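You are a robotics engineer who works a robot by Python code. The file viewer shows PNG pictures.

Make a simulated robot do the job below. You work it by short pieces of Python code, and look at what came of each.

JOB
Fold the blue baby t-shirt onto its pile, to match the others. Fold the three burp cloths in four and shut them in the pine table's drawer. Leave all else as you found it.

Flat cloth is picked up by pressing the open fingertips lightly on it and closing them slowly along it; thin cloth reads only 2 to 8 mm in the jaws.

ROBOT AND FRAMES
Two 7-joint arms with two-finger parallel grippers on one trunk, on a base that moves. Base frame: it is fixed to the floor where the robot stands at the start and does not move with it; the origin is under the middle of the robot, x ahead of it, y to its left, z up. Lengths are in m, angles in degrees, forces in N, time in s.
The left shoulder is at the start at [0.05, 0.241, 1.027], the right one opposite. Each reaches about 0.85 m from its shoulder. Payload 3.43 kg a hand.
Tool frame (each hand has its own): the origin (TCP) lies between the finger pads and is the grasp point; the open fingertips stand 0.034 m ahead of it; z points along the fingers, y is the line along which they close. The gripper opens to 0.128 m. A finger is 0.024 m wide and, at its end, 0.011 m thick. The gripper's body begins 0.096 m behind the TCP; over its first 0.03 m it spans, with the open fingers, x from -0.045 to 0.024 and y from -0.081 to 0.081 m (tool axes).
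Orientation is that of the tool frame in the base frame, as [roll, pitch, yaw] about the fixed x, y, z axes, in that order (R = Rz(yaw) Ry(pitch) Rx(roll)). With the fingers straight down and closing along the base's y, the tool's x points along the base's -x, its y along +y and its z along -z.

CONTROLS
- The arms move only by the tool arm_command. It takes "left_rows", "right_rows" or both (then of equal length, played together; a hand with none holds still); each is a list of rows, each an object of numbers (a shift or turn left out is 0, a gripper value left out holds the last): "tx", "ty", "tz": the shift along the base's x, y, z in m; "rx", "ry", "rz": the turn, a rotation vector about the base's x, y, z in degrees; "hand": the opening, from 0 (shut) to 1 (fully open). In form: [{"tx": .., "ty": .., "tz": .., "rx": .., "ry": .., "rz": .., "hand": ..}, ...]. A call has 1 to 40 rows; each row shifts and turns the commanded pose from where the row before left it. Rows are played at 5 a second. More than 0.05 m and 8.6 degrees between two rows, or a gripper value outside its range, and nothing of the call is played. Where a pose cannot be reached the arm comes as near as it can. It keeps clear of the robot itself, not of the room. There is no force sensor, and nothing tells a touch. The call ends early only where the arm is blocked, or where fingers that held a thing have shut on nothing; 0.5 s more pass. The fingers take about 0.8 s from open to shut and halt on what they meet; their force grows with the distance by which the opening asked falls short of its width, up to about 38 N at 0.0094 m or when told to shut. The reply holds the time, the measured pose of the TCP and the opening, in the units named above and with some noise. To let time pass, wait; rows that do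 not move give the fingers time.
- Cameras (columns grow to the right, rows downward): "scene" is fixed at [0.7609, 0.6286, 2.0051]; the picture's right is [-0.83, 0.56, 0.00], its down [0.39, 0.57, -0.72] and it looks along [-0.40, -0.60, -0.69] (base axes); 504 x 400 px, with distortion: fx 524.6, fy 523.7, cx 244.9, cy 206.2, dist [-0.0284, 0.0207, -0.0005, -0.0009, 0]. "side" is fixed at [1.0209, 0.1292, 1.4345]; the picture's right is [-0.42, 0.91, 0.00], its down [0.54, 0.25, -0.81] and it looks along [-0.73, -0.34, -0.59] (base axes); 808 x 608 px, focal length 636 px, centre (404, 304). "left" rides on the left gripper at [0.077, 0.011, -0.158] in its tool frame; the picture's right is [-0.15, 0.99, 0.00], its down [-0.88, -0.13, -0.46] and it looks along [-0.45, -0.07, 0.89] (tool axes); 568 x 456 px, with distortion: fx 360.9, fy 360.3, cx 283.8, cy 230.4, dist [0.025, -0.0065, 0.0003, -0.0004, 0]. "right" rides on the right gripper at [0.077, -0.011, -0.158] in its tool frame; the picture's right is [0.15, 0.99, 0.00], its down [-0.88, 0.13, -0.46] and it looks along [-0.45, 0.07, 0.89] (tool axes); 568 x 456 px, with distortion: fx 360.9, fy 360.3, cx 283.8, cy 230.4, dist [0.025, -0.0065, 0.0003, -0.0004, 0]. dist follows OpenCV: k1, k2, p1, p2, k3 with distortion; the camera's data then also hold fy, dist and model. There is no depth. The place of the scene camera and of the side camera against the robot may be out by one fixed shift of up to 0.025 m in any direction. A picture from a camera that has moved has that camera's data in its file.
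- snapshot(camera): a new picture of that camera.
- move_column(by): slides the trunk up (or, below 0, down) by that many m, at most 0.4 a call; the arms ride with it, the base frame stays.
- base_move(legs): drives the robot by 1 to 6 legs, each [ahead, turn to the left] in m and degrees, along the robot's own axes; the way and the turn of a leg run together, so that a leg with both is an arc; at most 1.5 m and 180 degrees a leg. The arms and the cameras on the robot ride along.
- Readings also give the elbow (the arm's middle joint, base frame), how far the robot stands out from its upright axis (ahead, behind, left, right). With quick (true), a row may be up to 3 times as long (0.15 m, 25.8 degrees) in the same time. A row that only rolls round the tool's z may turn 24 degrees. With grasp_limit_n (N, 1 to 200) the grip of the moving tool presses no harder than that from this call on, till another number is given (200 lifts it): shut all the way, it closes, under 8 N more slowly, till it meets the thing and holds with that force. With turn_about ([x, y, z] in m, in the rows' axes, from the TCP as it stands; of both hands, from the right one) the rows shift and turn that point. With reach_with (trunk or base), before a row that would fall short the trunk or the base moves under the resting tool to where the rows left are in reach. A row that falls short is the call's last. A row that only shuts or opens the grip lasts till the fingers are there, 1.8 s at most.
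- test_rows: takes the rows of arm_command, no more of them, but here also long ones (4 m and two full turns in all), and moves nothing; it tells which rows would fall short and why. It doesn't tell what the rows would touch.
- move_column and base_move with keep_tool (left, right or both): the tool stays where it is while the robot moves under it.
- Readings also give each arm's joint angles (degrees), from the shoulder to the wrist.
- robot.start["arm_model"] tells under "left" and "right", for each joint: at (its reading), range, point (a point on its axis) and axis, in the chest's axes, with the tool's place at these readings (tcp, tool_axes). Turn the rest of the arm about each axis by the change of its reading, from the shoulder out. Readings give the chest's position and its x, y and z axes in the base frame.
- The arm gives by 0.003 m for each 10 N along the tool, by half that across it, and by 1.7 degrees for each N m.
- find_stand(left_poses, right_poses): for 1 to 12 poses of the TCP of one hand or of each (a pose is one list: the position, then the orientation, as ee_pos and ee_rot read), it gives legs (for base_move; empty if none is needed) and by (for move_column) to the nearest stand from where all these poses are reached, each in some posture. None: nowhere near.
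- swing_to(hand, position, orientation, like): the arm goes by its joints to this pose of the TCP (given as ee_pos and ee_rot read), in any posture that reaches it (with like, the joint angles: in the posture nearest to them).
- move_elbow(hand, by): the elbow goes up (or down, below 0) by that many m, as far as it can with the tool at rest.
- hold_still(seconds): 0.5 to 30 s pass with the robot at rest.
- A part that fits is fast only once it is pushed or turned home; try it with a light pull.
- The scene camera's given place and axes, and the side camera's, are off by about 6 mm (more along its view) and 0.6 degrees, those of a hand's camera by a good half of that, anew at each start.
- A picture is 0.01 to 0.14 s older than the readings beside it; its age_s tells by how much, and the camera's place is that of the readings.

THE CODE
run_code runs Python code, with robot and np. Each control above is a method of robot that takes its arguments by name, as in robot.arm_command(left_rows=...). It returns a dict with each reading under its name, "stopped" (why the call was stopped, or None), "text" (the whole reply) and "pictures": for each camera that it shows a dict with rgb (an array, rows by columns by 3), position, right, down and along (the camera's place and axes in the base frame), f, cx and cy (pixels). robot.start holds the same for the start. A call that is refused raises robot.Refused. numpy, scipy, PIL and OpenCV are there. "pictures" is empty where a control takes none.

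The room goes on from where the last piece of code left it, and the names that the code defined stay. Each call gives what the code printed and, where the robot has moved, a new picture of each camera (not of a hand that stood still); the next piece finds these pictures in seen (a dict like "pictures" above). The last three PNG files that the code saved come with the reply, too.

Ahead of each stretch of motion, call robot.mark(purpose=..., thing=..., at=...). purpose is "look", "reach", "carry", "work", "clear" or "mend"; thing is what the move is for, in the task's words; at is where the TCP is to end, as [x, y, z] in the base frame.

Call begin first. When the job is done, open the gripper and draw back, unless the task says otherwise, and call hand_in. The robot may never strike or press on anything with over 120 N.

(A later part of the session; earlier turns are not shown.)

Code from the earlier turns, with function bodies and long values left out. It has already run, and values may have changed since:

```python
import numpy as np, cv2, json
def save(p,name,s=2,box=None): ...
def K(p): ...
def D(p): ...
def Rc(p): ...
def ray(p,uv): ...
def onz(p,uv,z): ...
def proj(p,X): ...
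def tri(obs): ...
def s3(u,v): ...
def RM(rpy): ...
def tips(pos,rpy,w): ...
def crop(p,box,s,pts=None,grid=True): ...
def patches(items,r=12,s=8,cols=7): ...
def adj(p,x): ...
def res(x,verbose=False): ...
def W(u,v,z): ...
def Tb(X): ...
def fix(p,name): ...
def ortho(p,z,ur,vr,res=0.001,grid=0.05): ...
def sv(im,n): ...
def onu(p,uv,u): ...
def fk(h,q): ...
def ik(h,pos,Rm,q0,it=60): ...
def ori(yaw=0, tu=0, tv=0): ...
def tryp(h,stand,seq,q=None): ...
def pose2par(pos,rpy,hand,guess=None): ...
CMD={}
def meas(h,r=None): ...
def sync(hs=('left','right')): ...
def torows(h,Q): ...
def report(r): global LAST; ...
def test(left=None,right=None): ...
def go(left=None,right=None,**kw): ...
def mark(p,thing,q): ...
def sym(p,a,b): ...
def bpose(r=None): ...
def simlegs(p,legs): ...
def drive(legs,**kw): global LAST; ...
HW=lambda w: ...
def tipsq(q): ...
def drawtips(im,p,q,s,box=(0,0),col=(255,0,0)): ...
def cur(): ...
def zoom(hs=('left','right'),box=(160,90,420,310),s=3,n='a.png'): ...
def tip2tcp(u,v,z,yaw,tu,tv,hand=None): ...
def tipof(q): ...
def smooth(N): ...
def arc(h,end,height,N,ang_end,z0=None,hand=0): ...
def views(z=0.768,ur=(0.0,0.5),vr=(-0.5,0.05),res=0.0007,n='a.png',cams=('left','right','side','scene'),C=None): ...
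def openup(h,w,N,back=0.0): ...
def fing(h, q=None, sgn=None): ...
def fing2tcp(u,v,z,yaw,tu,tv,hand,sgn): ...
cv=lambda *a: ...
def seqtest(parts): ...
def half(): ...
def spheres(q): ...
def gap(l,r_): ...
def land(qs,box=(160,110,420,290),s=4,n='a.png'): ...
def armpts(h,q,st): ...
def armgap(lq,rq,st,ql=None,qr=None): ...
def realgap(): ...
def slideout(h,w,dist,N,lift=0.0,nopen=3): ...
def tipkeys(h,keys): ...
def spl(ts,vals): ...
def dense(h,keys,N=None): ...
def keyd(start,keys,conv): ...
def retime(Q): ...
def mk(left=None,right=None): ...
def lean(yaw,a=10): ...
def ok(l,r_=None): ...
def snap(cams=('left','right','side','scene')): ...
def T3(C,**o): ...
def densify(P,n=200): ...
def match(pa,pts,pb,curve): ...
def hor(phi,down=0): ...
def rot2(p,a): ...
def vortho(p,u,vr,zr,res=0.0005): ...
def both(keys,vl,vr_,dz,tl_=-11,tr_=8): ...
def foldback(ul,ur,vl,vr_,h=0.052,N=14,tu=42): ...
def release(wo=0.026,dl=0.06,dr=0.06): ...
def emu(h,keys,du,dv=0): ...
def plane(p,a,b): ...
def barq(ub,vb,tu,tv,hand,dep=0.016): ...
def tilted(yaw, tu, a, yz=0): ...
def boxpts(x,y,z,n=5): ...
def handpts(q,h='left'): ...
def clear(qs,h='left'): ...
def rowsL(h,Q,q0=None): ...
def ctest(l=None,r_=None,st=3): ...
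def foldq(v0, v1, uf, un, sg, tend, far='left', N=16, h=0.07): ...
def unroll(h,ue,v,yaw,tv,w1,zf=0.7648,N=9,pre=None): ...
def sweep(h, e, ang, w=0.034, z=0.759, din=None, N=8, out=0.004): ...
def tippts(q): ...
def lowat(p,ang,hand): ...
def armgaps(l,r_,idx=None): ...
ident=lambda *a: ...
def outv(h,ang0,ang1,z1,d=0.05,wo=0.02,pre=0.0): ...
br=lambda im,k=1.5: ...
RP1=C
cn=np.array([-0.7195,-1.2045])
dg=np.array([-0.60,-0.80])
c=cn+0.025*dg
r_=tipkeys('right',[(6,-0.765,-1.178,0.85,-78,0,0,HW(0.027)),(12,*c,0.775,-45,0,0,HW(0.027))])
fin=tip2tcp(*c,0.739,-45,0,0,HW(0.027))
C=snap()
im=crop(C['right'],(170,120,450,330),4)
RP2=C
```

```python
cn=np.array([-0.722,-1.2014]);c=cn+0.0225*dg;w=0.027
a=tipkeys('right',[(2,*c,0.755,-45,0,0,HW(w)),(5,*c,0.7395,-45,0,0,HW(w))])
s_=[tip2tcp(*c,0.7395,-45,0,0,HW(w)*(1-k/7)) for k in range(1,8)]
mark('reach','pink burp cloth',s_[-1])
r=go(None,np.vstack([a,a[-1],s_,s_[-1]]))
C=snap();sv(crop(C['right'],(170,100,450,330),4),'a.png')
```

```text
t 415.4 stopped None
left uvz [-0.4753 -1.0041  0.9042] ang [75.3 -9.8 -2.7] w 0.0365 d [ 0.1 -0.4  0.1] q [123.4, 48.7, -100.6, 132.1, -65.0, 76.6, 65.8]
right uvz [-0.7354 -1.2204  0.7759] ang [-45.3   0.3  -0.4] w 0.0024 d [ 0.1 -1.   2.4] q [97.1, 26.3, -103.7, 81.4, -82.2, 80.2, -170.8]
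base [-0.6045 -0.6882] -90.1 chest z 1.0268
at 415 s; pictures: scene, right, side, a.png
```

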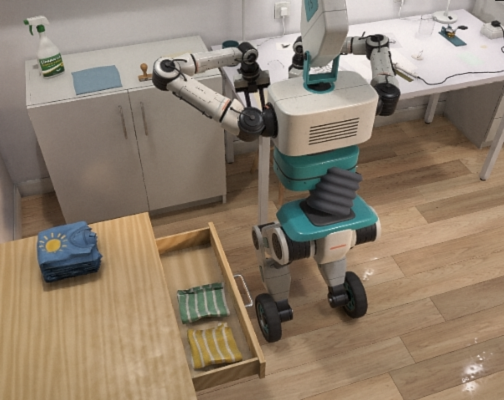

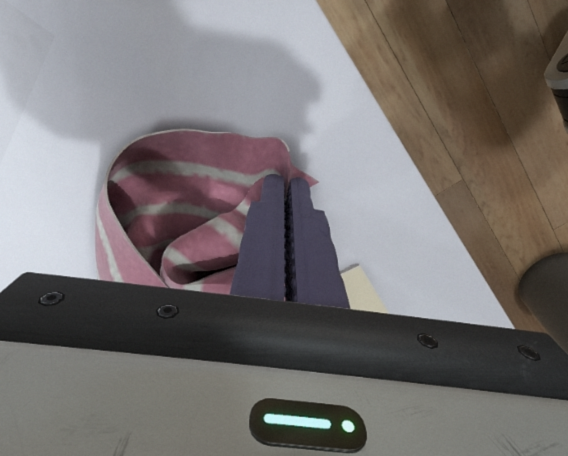

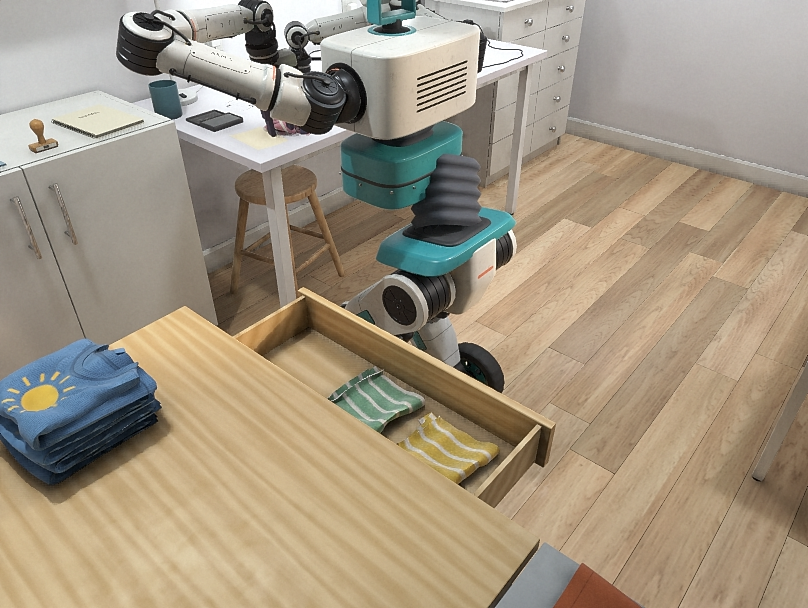

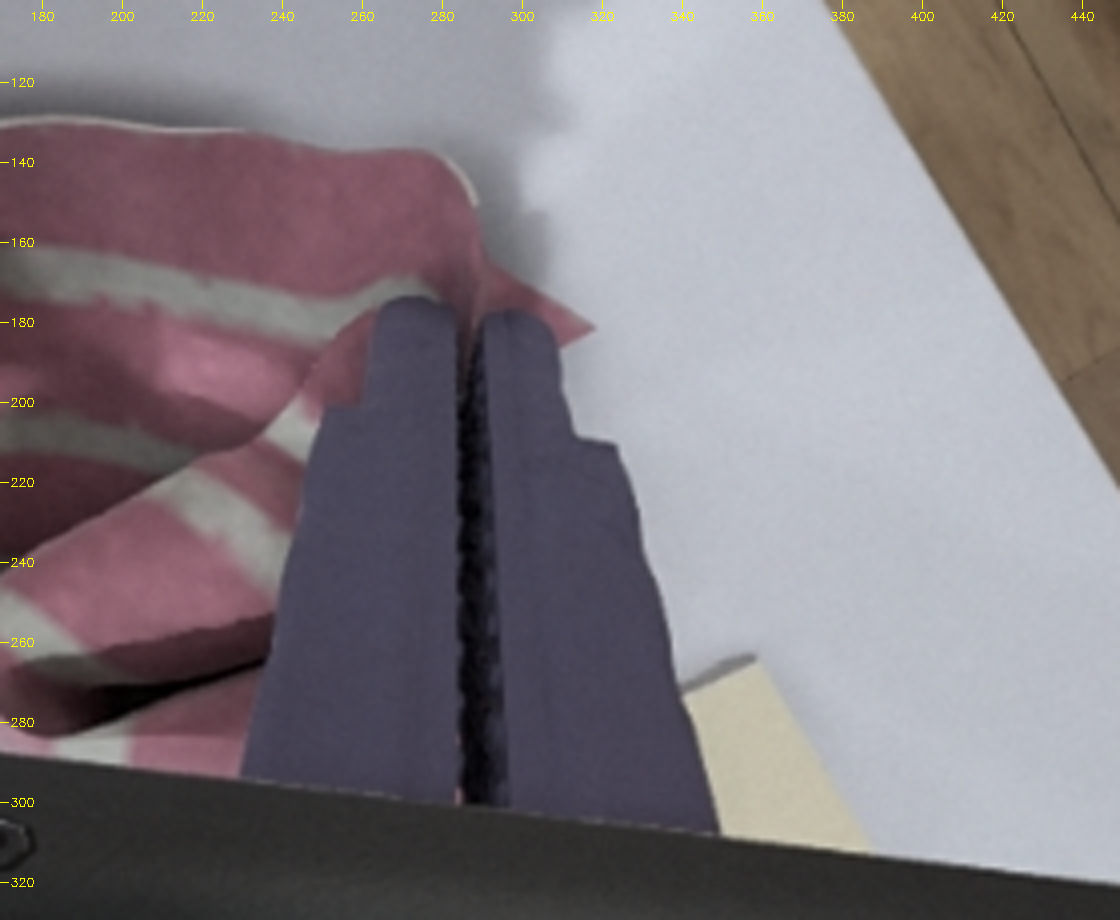

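```python
r_=tipkeys('right',[(4,-0.736,-1.226,0.79,-45,0,0,0),(9,-0.738,-1.248,0.92,-66,0,0,0),(15,-0.735,-1.245,1.07,-112,0,0,0),(20,-0.722,-1.205,1.15,-152,0,0,0),(26,-0.68,-1.115,1.165,-195,0,0,0)])
print(ok(None,r_));print(armgaps(None,r_))
print(robot.start['arm_model']['right'])
```

```text
right hand would fall short: row 17, 18, 19 (row 17: joint 3, 6 at its end (1 is at the shoulder); short by 0.006 m and 2.0 degrees; another posture of the arm reaches the last pose; with reach_with the robot looks for a place from which the rows are in reach)
False
[0.226 0.213 0.208 0.213 0.244 0.223 0.237 0.236 0.203 0.198]
{'at': [123.24, 59.23, -100.78, 119.29, -66.52, 97.41, -119.93], 'range': [[-66.0, 170.0], [-23.0, 147.0], [-147.0, 147.0], [2.0, 144.0], [-164.0, 164.0], [-115.0, 115.0], [-172.0, 172.0]], 'point': [[0.05, -0.1768, 0.0], [0.05, -0.2412, 0.0], [0.0898, -0.3211, 0.0261], [0.1988, -0.4974, 0.0931], [0.2618, -0.4251, 0.1134], [0.3629, -0.2499, 0.1399], [0.3629, -0.2499, 0.0849]], 'axis': [[0.0, -1.0, 0.0], [0.5481, 0.0, -0.8364], [0.4279, -0.8592, 0.2804], [-0.4041, 0.0957, 0.9097], [0.4958, 0.8587, 0.1299], [-0.866, 0.5, 0.0006], [-0.0001, 0.0012, -1.0]], 'slides': [False, False, False, False, False, False, False], 'tcp': [0.3629, -0.2496, -0.0961], 'tool_axes': [[-1.0, 0.0012, 0.0001], [0.0012, 1.0, 0.0012], [-0.0001, 0.0012, -1.0]]}
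at 415 s; pictures: scene, side
```

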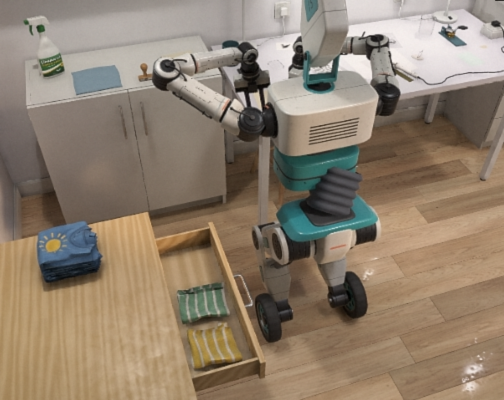

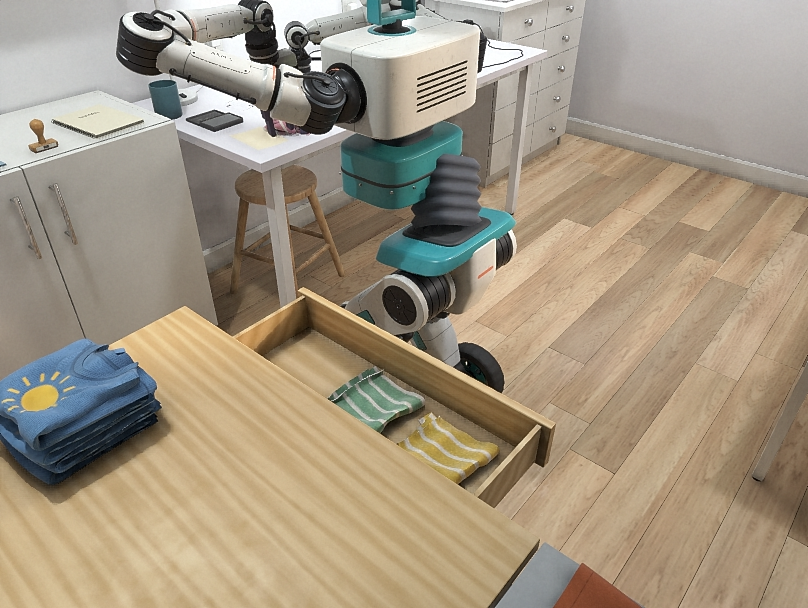

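```python
r_=tipkeys('right',[(4,-0.736,-1.226,0.79,-45,0,0,0),(9,-0.738,-1.248,0.92,-66,0,-4,0),(15,-0.735,-1.245,1.07,-110,0,-14,0),(20,-0.722,-1.205,1.15,-148,0,-16,0),(27,-0.68,-1.115,1.165,-195,0,-8,0)])
if ok(None,r_):
    mark('carry','pink burp cloth',r_[-1])
    go(None,r_)
    C=snap();sv(np.hstack([crop(C['side'],(200,0,420,200),3),crop(C['scene'],(230,0,430,150),4)]),'a.png')
```

```text
every row is in reach
t 421.2 stopped None
left uvz [-0.4754 -1.0043  0.9041] ang [75.3 -9.8 -2.7] w 0.0365 d [ 0.1 -0.6  0. ] q [123.3, 48.7, -100.7, 132.1, -65.1, 76.6, 65.9]
right uvz [-0.68   -1.1103  1.1987] ang [-195.    -0.2   -7.9] w 0.0022 d [-0. -0.  0.] q [147.5, 10.7, -104.2, 58.9, -45.7, 111.7, -24.2]
base [-0.6045 -0.6882] -90.1 chest z 1.0276
at 421 s; pictures: scene, right, side, a.png
```

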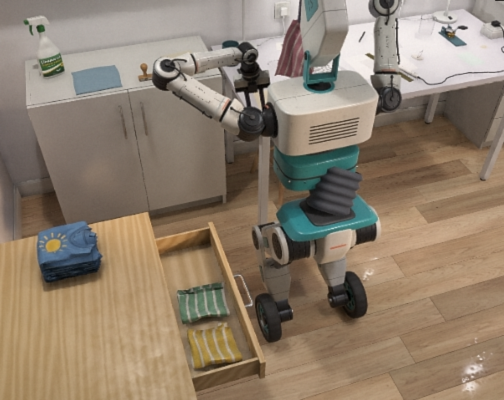

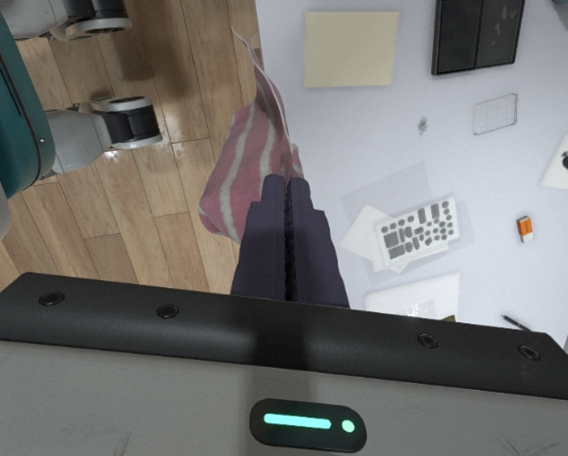

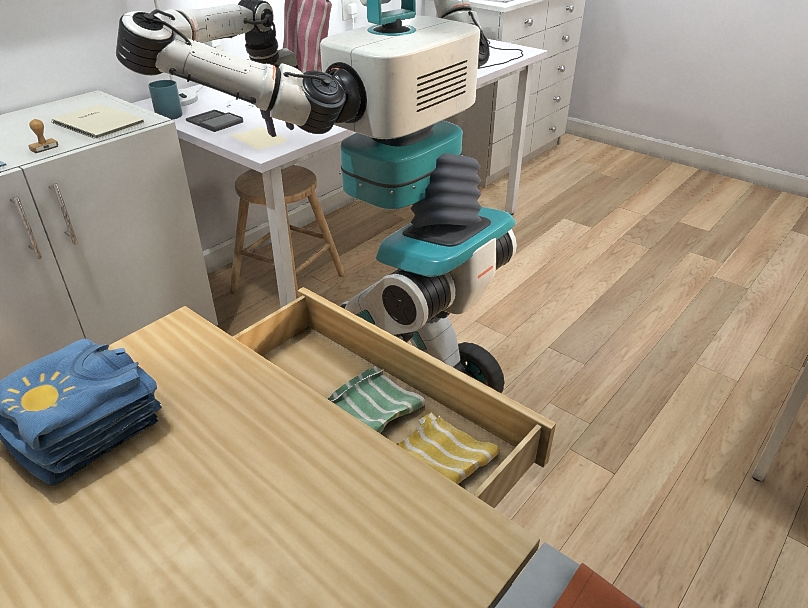

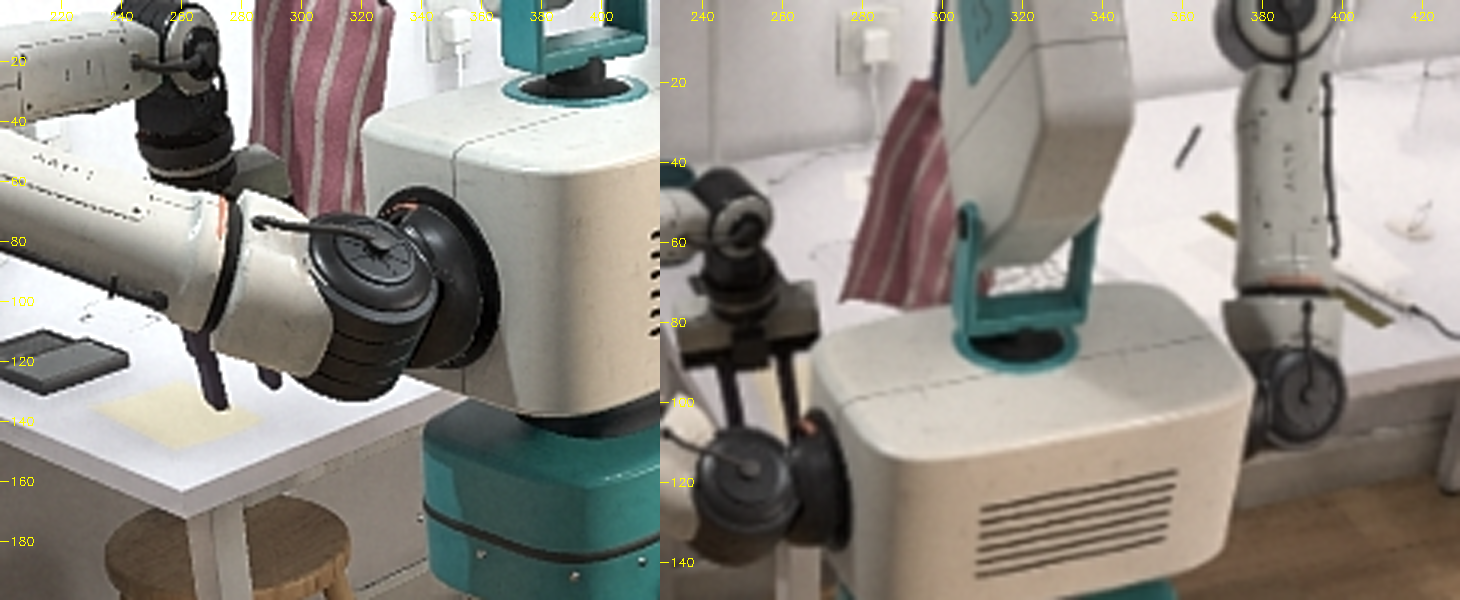

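```python
legs=[[-0.40,0],[0,85],[0.195,13]]
print(simlegs(bpose(),legs[:1]),simlegs(bpose(),legs))
robot.mark(purpose='carry',thing='pink burp cloth',at=[float(a) for a in W(0.02,-0.30,1.199)])
drive(legs)
C=snap();sv(np.hstack([C['left']['rgb'],C['right']['rgb']]),'a.png')
```

```text
[ -0.604   -0.2882 -90.08  ] [-0.4094 -0.2834  7.92  ]
t 428.8 stopped None
left uvz [-0.1192 -0.1158  0.904 ] ang [172.7   4.   -9.5] w 0.0365 d [0. 0. 0.] q [123.3, 48.7, -100.6, 132.2, -65.1, 76.6, 65.9]
right uvz [ 0.0132 -0.3044  1.1984] ang [-97.6   7.9   0.9] w 0.0022 d [0. 0. 0.] q [147.3, 10.6, -104.1, 58.7, -45.8, 111.7, -24.1]
base [-0.4108 -0.2852] 7.8 chest z 1.0276
at 429 s; pictures: scene, right, left, side, a.png
```

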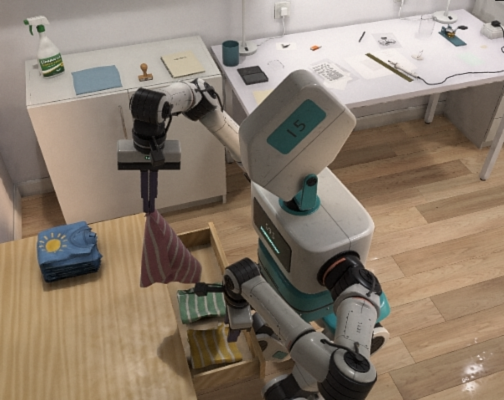

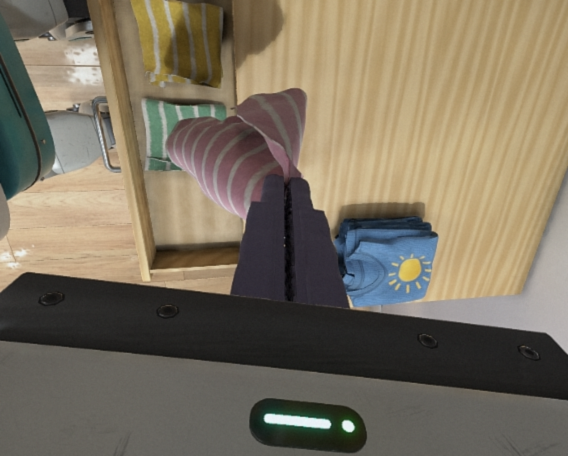

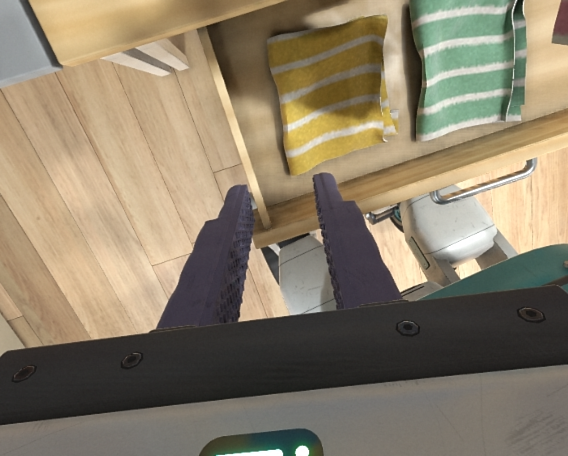

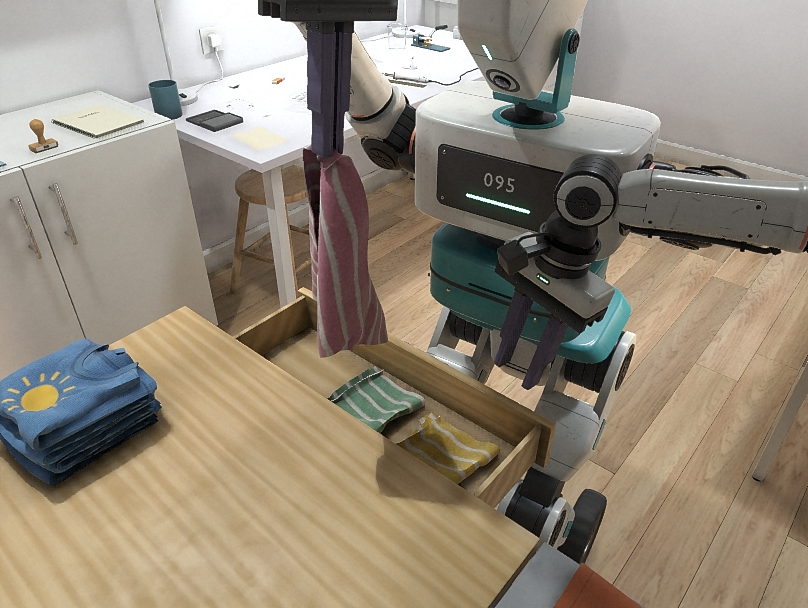

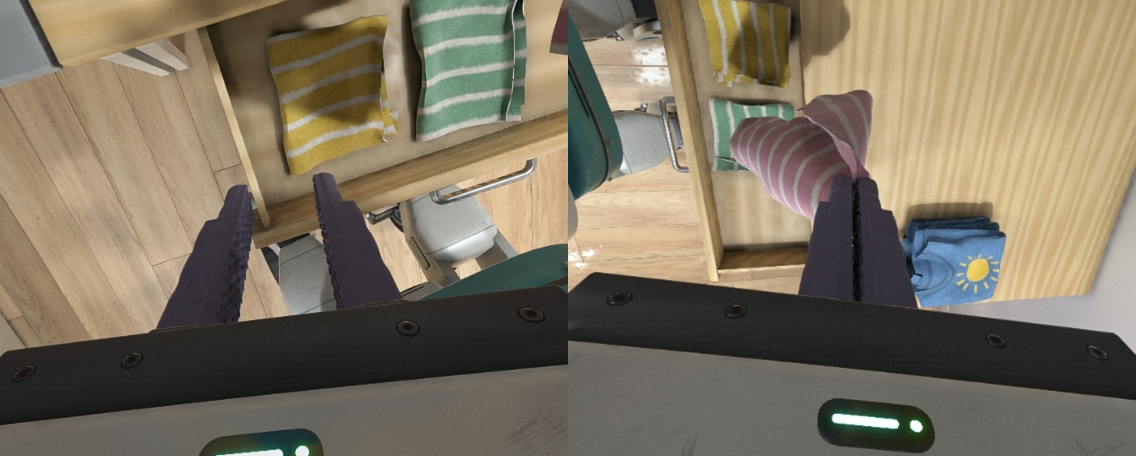

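```python
C=snap()
sv(br(crop(C['side'],(280,130,420,370),4),1.4),'a.png')
sv(br(crop(C['right'],(150,70,330,240),5),1.3),'b.png')
sv(br(crop(C['scene'],(120,195,220,305),8),1.5),'c.png')
```

```text
at 433 s; pictures: a.png, b.png, c.png
```

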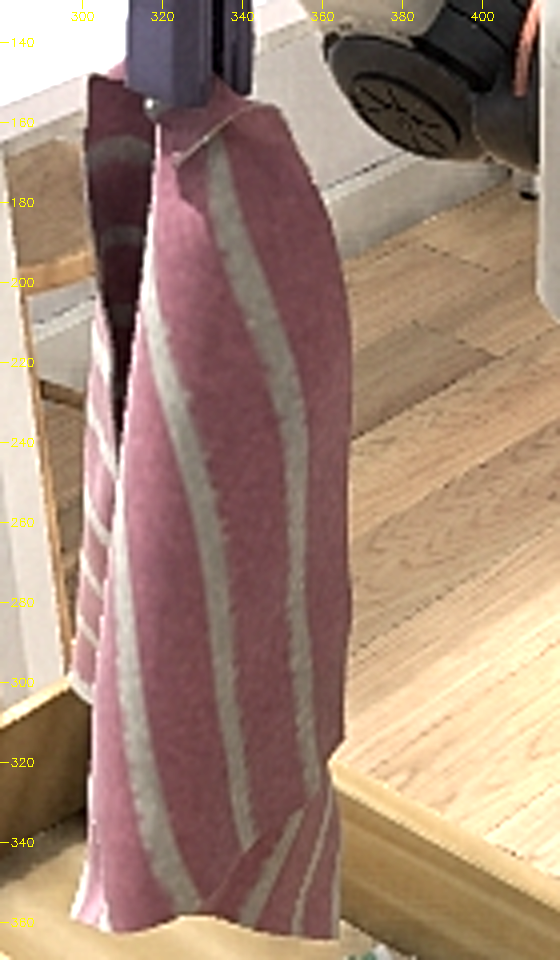

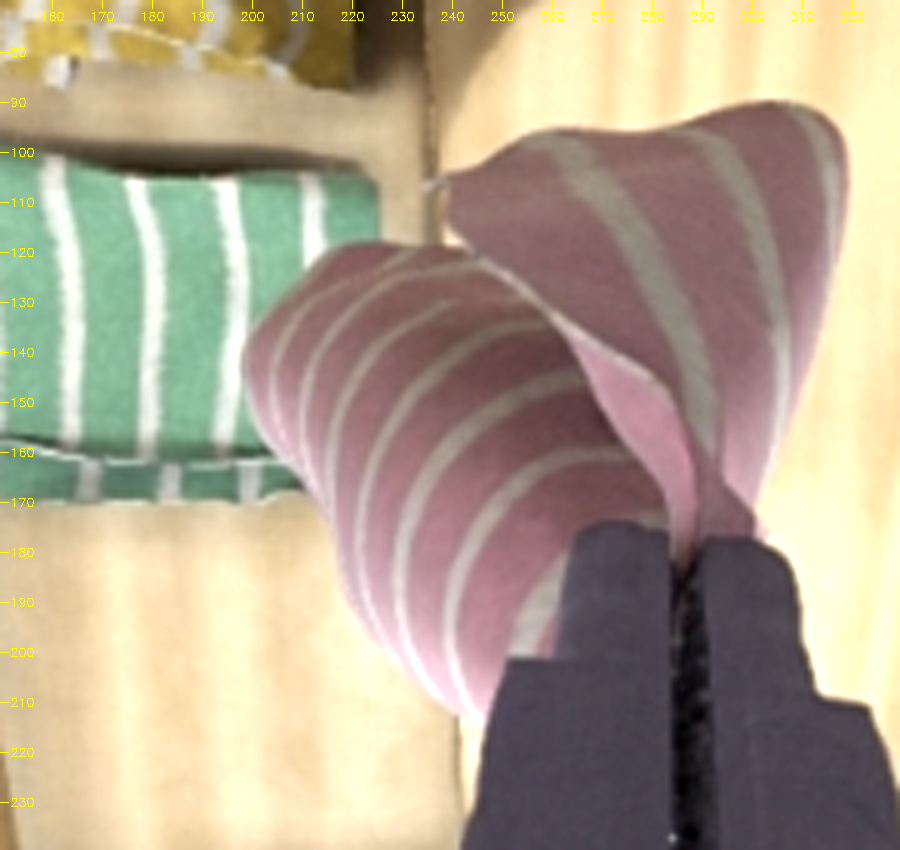

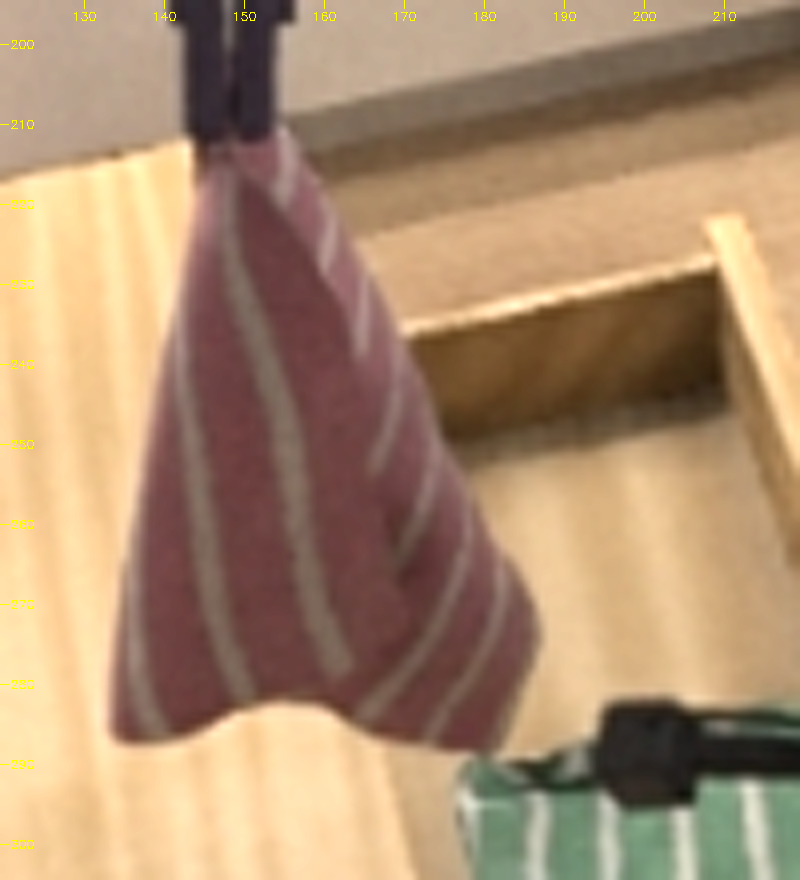

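```python
C0=snap()
robot.hold_still(seconds=2.0)
C=snap()
sv(np.hstack([br(crop(c['side'],(280,130,420,370),3),1.4) for c in(C0,C)]),'a.png')
sv(np.hstack([br(crop(c['right'],(170,70,330,240),4),1.3) for c in(C0,C)]),'b.png')
sv(np.hstack([br(crop(c['scene'],(120,195,220,305),6),1.5) for c in(C0,C)]),'c.png')
```

```text
at 437 s; pictures: scene, side, a.png, b.png, c.png
```

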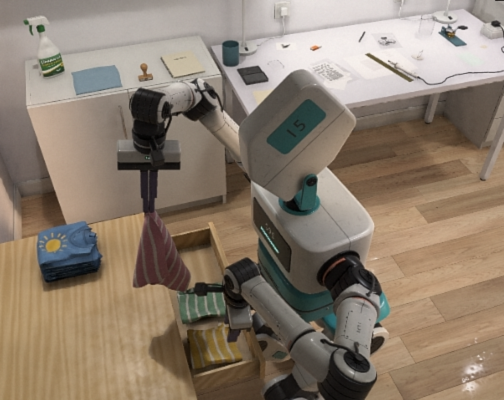

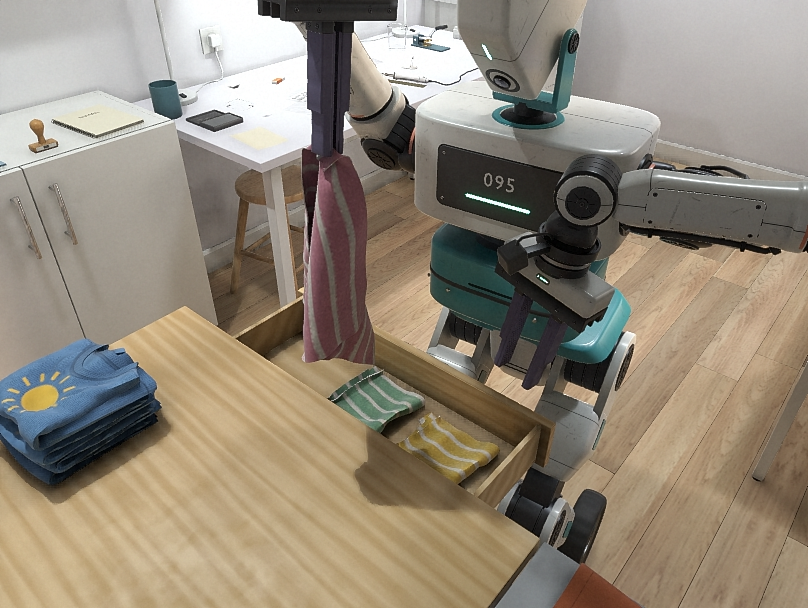

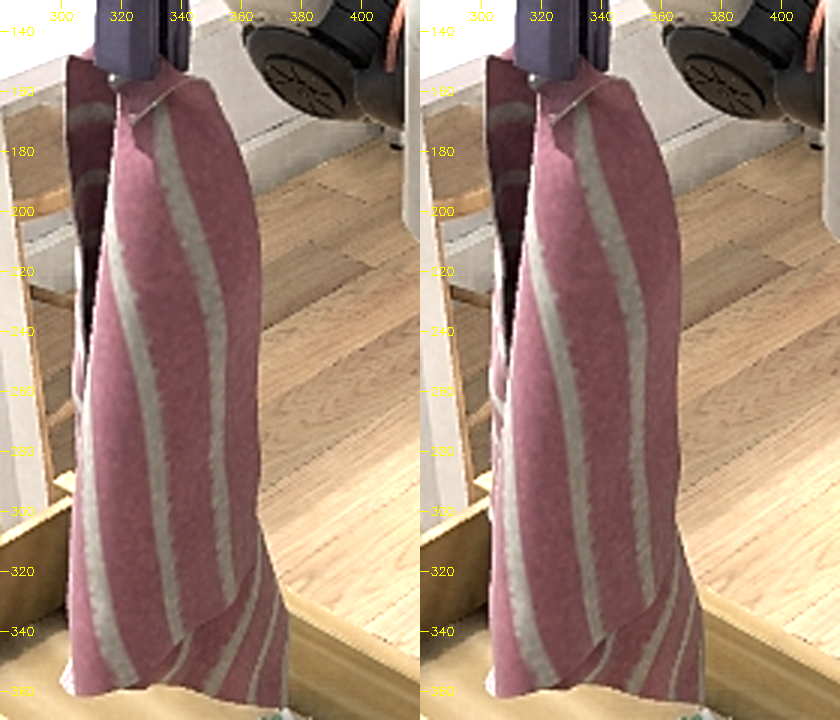

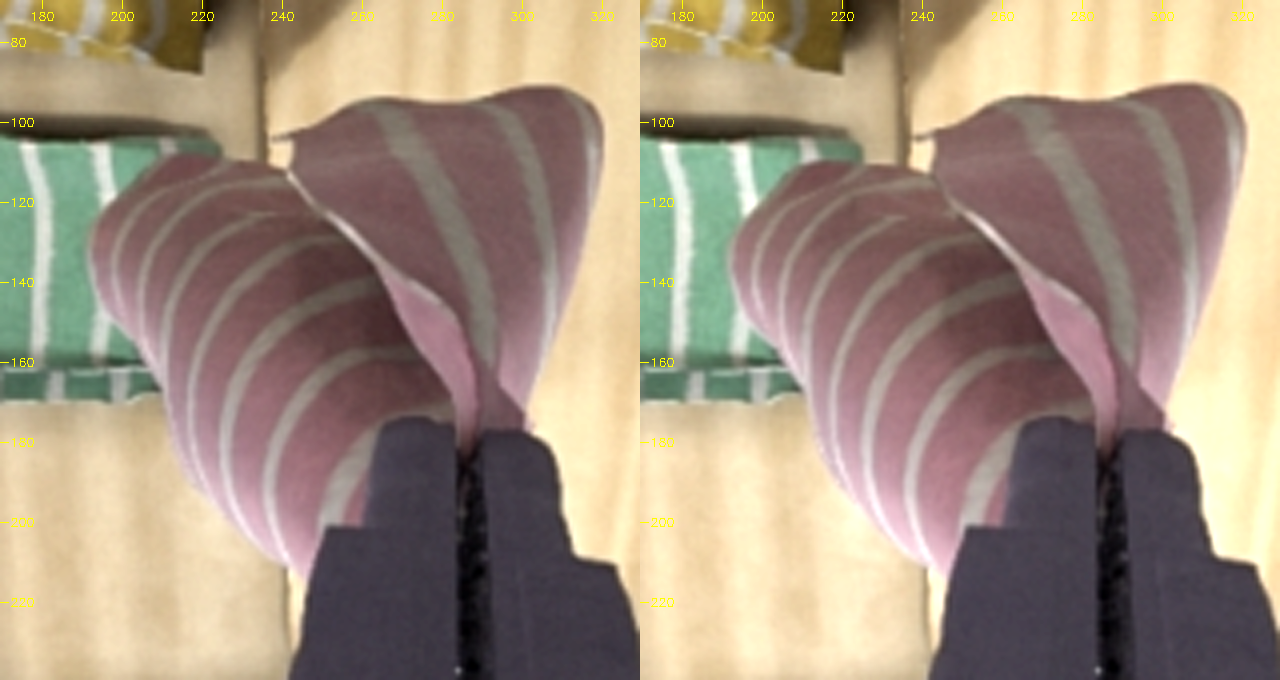

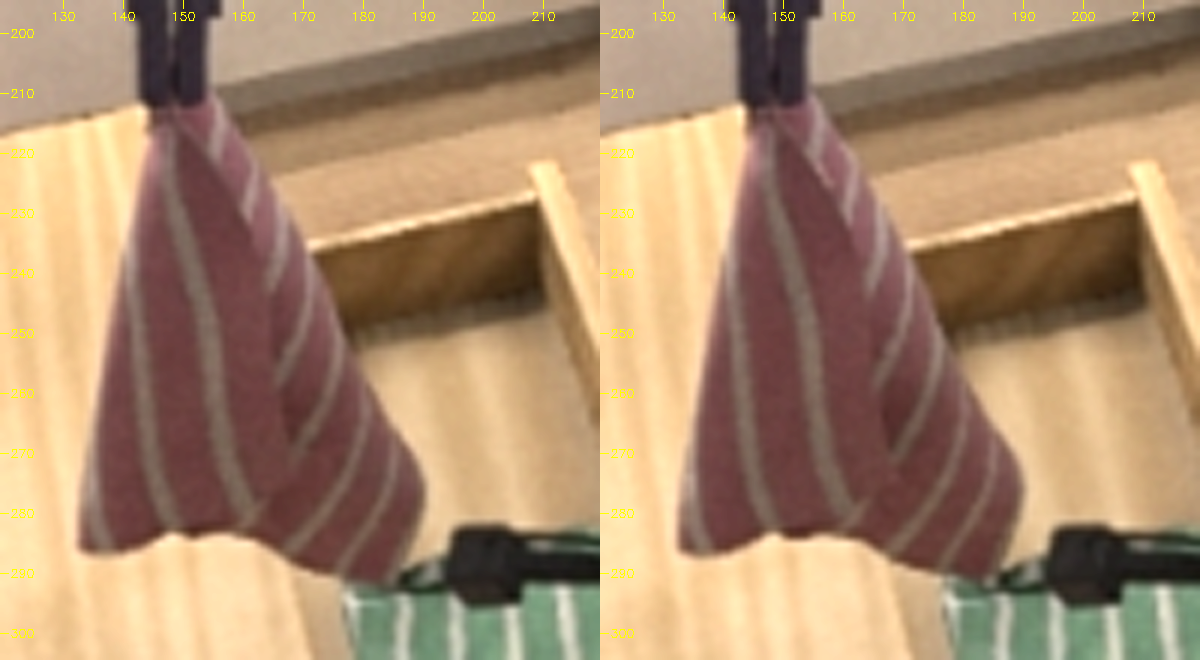

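```python
HP0=C
print(T3(C,right=(238,104),side=(365,317),scene=(168,273)))
print(T3(C,right=(266,94),side=(356,331),scene=(162,281)))
print(T3(C,right=(291,95),side=(339,343),scene=(148,283)))
print(T3(C,right=(312,91),side=(321,358),scene=(137,286)))
print(T3(C,right=(283,146),side=(349,156)))
sv(br(crop(C['side'],(330,270,390,370),9),1.6),'a.png')
sv(br(crop(C['right'],(215,80,305,170),9),1.4),'b.png')
print(tipof(CMD['right']),tipof(CMD['left']))
```

```text
(array([-0.001 , -0.279 ,  0.9504]), [0.0005, 0.0021, 0.0023])
(array([ 0.024 , -0.2681,  0.9456]), [0.0053, 0.0011, 0.0056])
(array([ 0.0546, -0.2689,  0.9468]), [0.0021, 0.0012, 0.0009])
(array([ 0.0817, -0.2682,  0.9429]), [0.0022, 0.0015, 0.0018])
(array([ 0.0169, -0.2739,  1.1674]), [0.0004, 0.0004])
[ 0.0179 -0.3038  1.1647] [-0.1169 -0.1214  0.8705]
at 437 s; pictures: a.png, b.png
```

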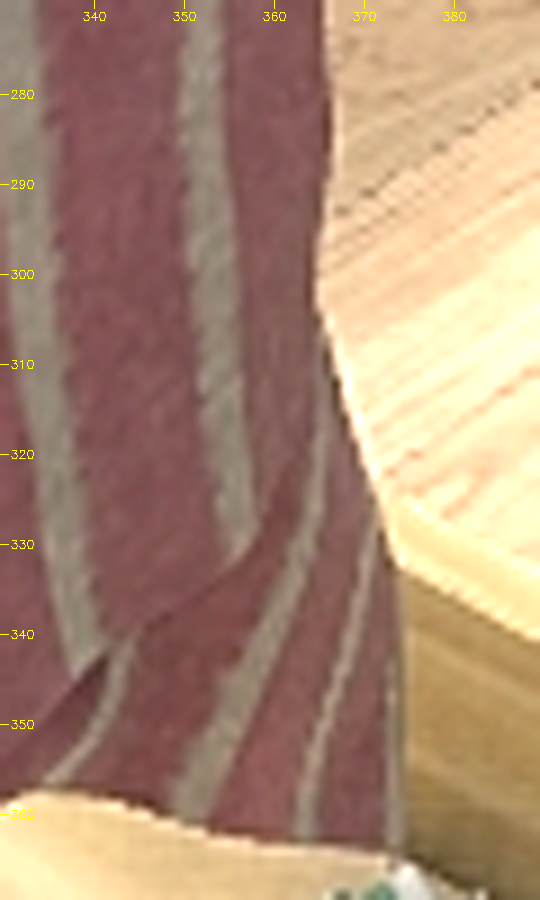

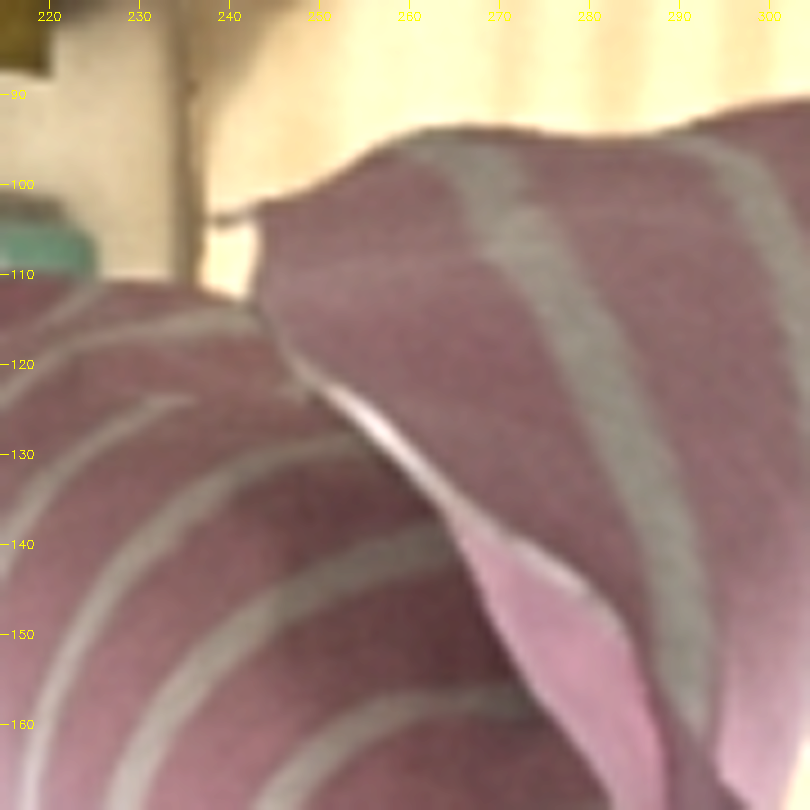

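```python
def curve(P,n=60):
    P=np.array(P,float);t=np.r_[0,np.cumsum(np.linalg.norm(np.diff(P,axis=0),axis=1))];s=np.linspace(0,t[-1],n)
    return np.c_[np.interp(s,t,P[:,0]),np.interp(s,t,P[:,1])]
def match(pa,A,pb,B):
    Bc=curve(B);out=[]
    for a in A:
        best=min(((sum(tri([(pa,a),(pb,b)])[1]),tuple(b)) for b in Bc));X,e=tri([(pa,a),(pb,best[1])]);out.append(np.r_[Tb(X),best[0],best[1]])
    return np.round(out,3)
sv(br(crop(C['right'],(180,90,300,220),7),1.5),'a.png')
sv(br(crop(C['scene'],(140,205,200,300),10),1.8),'b.png')
```

```text
at 437 s; pictures: a.png, b.png
```

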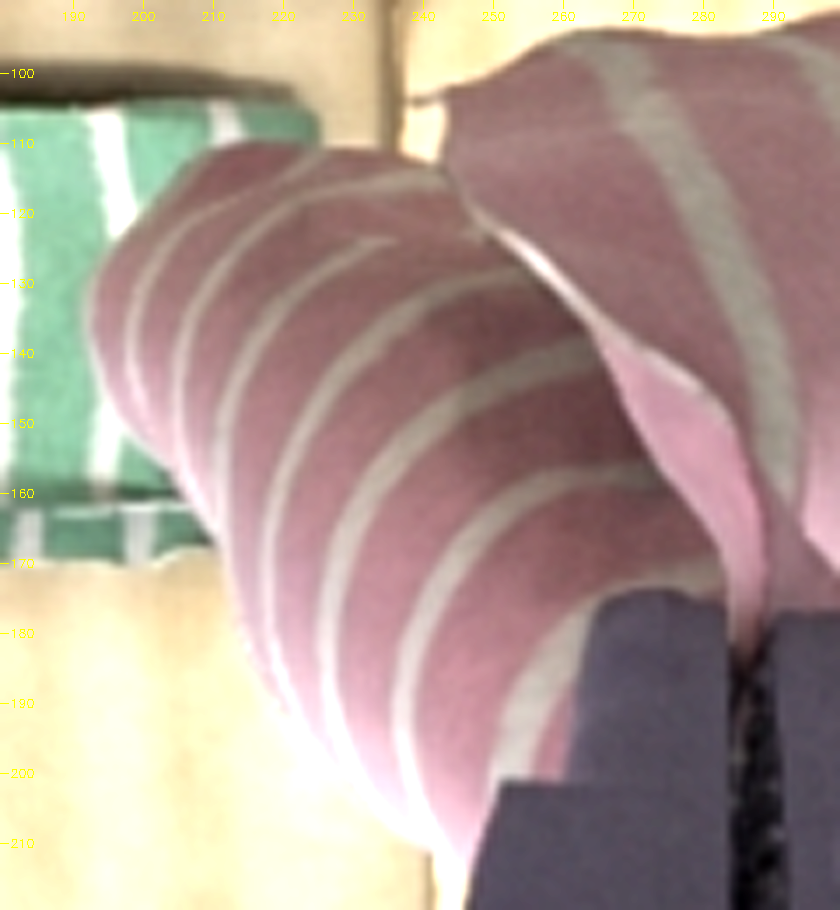

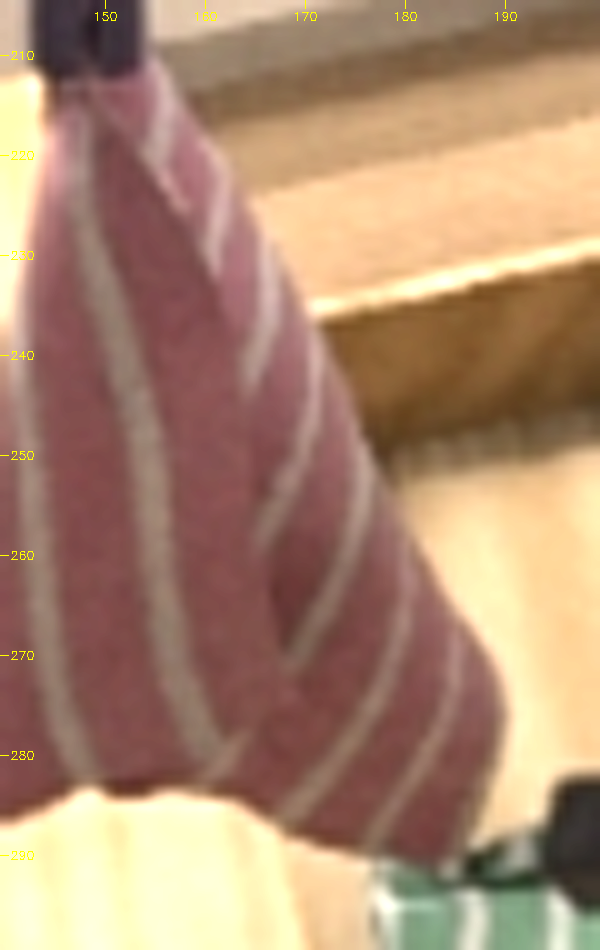

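```python
S4r=[(222,193),(218,178),(218.5,165),(222,151),(229,141),(238,134),(247,130),(255,128)]
S5r=[(211,165),(211,152),(214,141),(220,132),(228,126),(235,124),(248,123)]
S6r=[(207,158),(205,145),(207,133),(213,124),(222,118),(232,116),(243,115)]
S7r=[(201,151),(198,139),(200,128),(206,121),(216,116),(225,111)]
print(match(C['scene'],[(171,242),(170,248),(168,253),(165.5,258)],C['right'],S4r))
print(match(C['scene'],[(175.5,253),(174,260),(171.5,266),(168.5,271.5)],C['right'],S5r))
print(match(C['scene'],[(180,265),(178,273),(173,280),(168,286)],C['right'],S6r))
print(match(C['scene'],[(185,271),(184,278),(181,283),(177,288)],C['right'],S7r))
print('edge');print(match(C['scene'],[(158,225),(161,232),(164,243),(165,252),(165.5,260),(167,268)],C['right'],[(283,146),(268,140),(258,130),(248,121),(243,113),(243,105),(238,104)]))
```

```text
[[ -0.024  -0.33    1.009   0.    218.451 166.267]
 [ -0.018  -0.313   1.006   0.    223.696 148.578]
 [ -0.01   -0.306   0.998   0.    231.894 138.749]
 [ -0.002  -0.304   0.984   0.001 238.799 133.645]]
[[ -0.03   -0.318   0.978   0.    212.548 146.324]
 [ -0.023  -0.306   0.966   0.    219.565 132.652]
 [ -0.013  -0.302   0.95    0.    228.312 125.911]
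 [ -0.004  -0.303   0.93    0.001 236.925 123.852]]
[[ -0.037  -0.311   0.935   0.    207.702 131.947]
 [ -0.028  -0.304   0.914   0.    215.632 122.245]
 [ -0.012  -0.301   0.894   0.    229.23  116.554]
 [  0.004  -0.302   0.873   0.    241.849 115.105]]
[[ -0.048  -0.313   0.904   0.    199.899 128.555]
 [ -0.042  -0.309   0.88    0.    205.018 122.146]
 [ -0.032  -0.305   0.868   0.    213.696 117.152]
 [ -0.019  -0.3     0.857   0.    223.393 111.893]]
edge
[[  0.005  -0.27    1.14    0.    256.303 128.473]
 [  0.001  -0.269   1.116   0.    247.371 119.993]
 [ -0.001  -0.263   1.084   0.    242.407 104.881]
 [ -0.001  -0.268   1.047   0.    241.305 104.661]
 [  0.001  -0.272   1.013   0.    242.407 104.881]
 [  0.     -0.276   0.977   0.    240.203 104.441]]
at 437 s; pictures: none, as the robot has not moved
```

```python
t0=tipof(CMD['right']);rot=-64
ln=rot2(CMD['right'][4:6],rot)
r_=tipkeys('right',[(16,t0[0],t0[1],t0[2],CMD['right'][3]+rot,ln[0]+1,ln[1]+1,0)])
cn=t0[:2]+rot2(np.array([-0.001,-0.279])-t0[:2],rot);print(cn)
ph=-52;d=np.array([np.cos(np.radians(ph)),np.sin(np.radians(ph))])
p=cn-0.085*d
l=tipkeys('left',[(8,-0.075,-0.145,0.915,150,30,-40,HW(0.034)),(16,*p,0.968,*hor(ph),HW(0.034))])
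print(ok(l,r_),armgaps(l,r_),clear(l))
print(np.array([tipof(q) for q in l]).round(3))
```

```text
[ 0.0319 -0.276 ]
left hand would fall short: row 7, 8, 9, 10, 11, 12, 13, 14, 15, 16 (row 7: joint 4 at its end (1 is at the shoulder); short by 0.004 m and 5.0 degrees; the last pose is in reach with the trunk moved by 0.05 m; with reach_with the robot looks for a place from which the rows are in reach)
False [0.204 0.226 0.25  0.249 0.218 0.206] {'table': (0.147, 1), 'front': (0.148, 0), 'wl': (0.14, 0), 'wr': (0.445, 15), 'floor': (0.206, 0), 'pile': (0.353, 15)}
[[-0.113 -0.123  0.874]
 [-0.109 -0.125  0.879]
 [-0.104 -0.128  0.884]
 [-0.099 -0.131  0.89 ]
 [-0.093 -0.134  0.896]
 [-0.087 -0.137  0.903]
 [-0.081 -0.141  0.909]
 [-0.075 -0.145  0.915]
 [-0.068 -0.151  0.922]
 [-0.061 -0.159  0.929]
 [-0.053 -0.168  0.937]
 [-0.045 -0.178  0.945]
 [-0.037 -0.188  0.952]
 [-0.03  -0.197  0.959]
 [-0.024 -0.204  0.964]
 [-0.02  -0.209  0.968]]
at 437 s; pictures: scene, side
```

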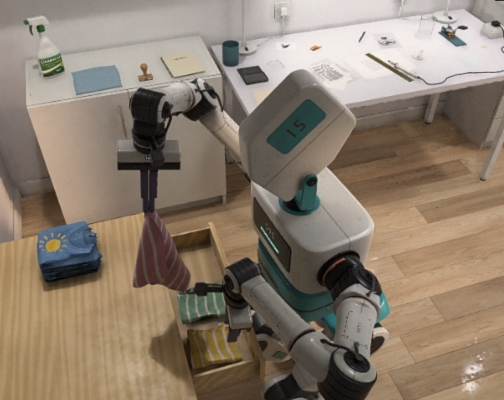

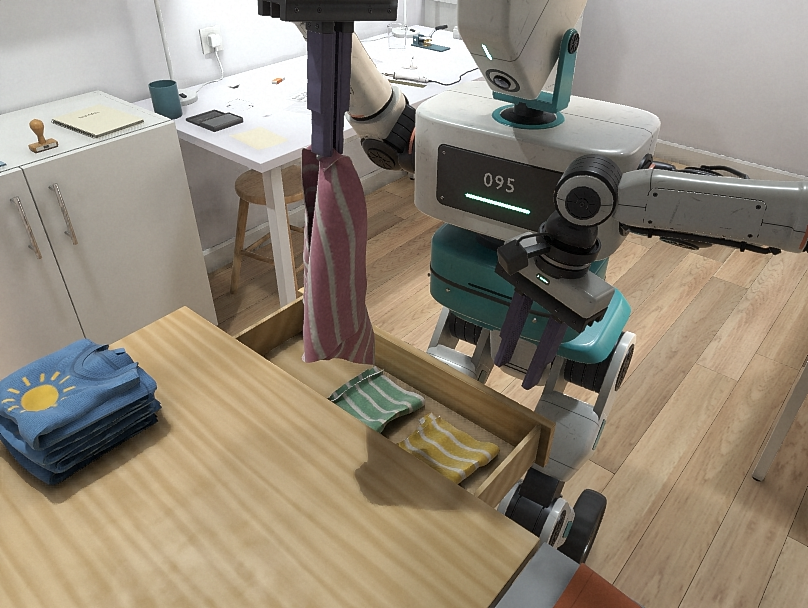

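```python
for rot,ph,t1 in((-76,-65,np.array([0.045,-0.31,1.16])),):
    ln=rot2(CMD['right'][4:6],rot)
    r_=tipkeys('right',[(18,*t1,CMD['right'][3]+rot,6,-7,0)])
    cn=t1[:2]+rot2(np.array([-0.001,-0.279])-t0[:2],rot);print(cn)
    d=np.array([np.cos(np.radians(ph)),np.sin(np.radians(ph))]);p=cn-0.075*d
    l=tipkeys('left',[(9,-0.02,-0.15,0.91,145,18,-42,HW(0.034)),(18,*p,0.963,*hor(ph),HW(0.034))])
    print(ok(l,r_),armgaps(l,r_),clear(l))
    print(np.array([tipof(q) for q in l]).round(3))
```

```text
[ 0.0645 -0.2857]
every row is in reach
True [0.199 0.207 0.222 0.239 0.225 0.205 0.202] {'table': (0.128, 6), 'front': (0.149, 0), 'wl': (0.14, 0), 'wr': (0.44, 17), 'floor': (0.205, 0), 'pile': (0.322, 17)}
[[-0.109 -0.123  0.873]
 [-0.099 -0.126  0.877]
 [-0.088 -0.128  0.881]
 [-0.076 -0.131  0.885]
 [-0.063 -0.134  0.89 ]
 [-0.051 -0.138  0.895]
 [-0.039 -0.142  0.9  ]
 [-0.029 -0.146  0.905]
 [-0.02  -0.15   0.91 ]
 [-0.012 -0.156  0.916]
 [-0.005 -0.163  0.922]
 [ 0.002 -0.172  0.929]
 [ 0.009 -0.181  0.936]
 [ 0.015 -0.19   0.943]
 [ 0.021 -0.199  0.949]
 [ 0.026 -0.207  0.955]
 [ 0.03  -0.213  0.96 ]
 [ 0.033 -0.218  0.963]]
at 437 s; pictures: scene, side
```

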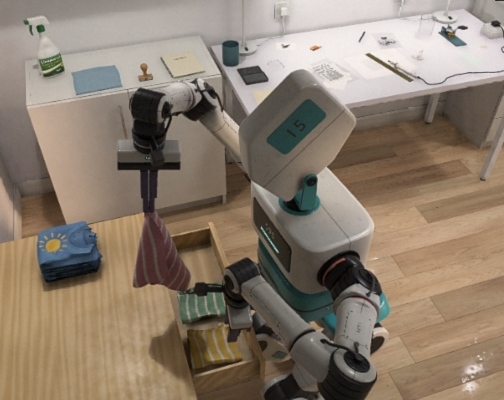

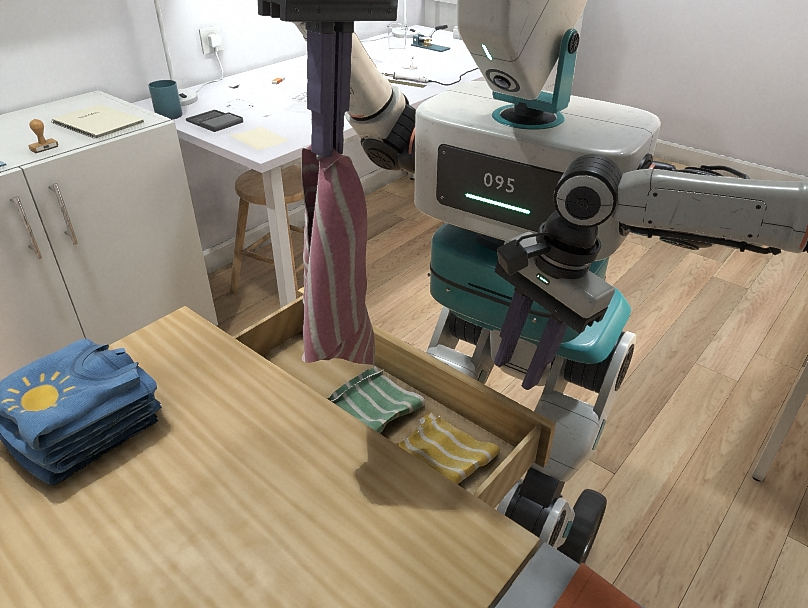

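```python
mark('reach','pink burp cloth',tip2tcp(*(cn+0.026*d),0.963,*hor(ph)))
go(l,r_)
```

```text
t 441.5 stopped None
left uvz [ 0.0183 -0.1874  0.9632] ang [114.9  37.7 -81.4] w 0.0337 d [-0.2 -0.5  0.2] q [55.5, 61.3, -63.0, 123.0, -34.2, 16.6, -70.4]
right uvz [ 0.0418 -0.3055  1.1941] ang [-173.4    6.1   -7.1] w 0.0022 d [0.4 0.3 0.5] q [148.9, -1.3, -122.8, 43.9, -38.0, 115.3, 37.8]
base [-0.4105 -0.2799] 7.7 chest z 1.0279
at 442 s; pictures: scene, right, left, side
```

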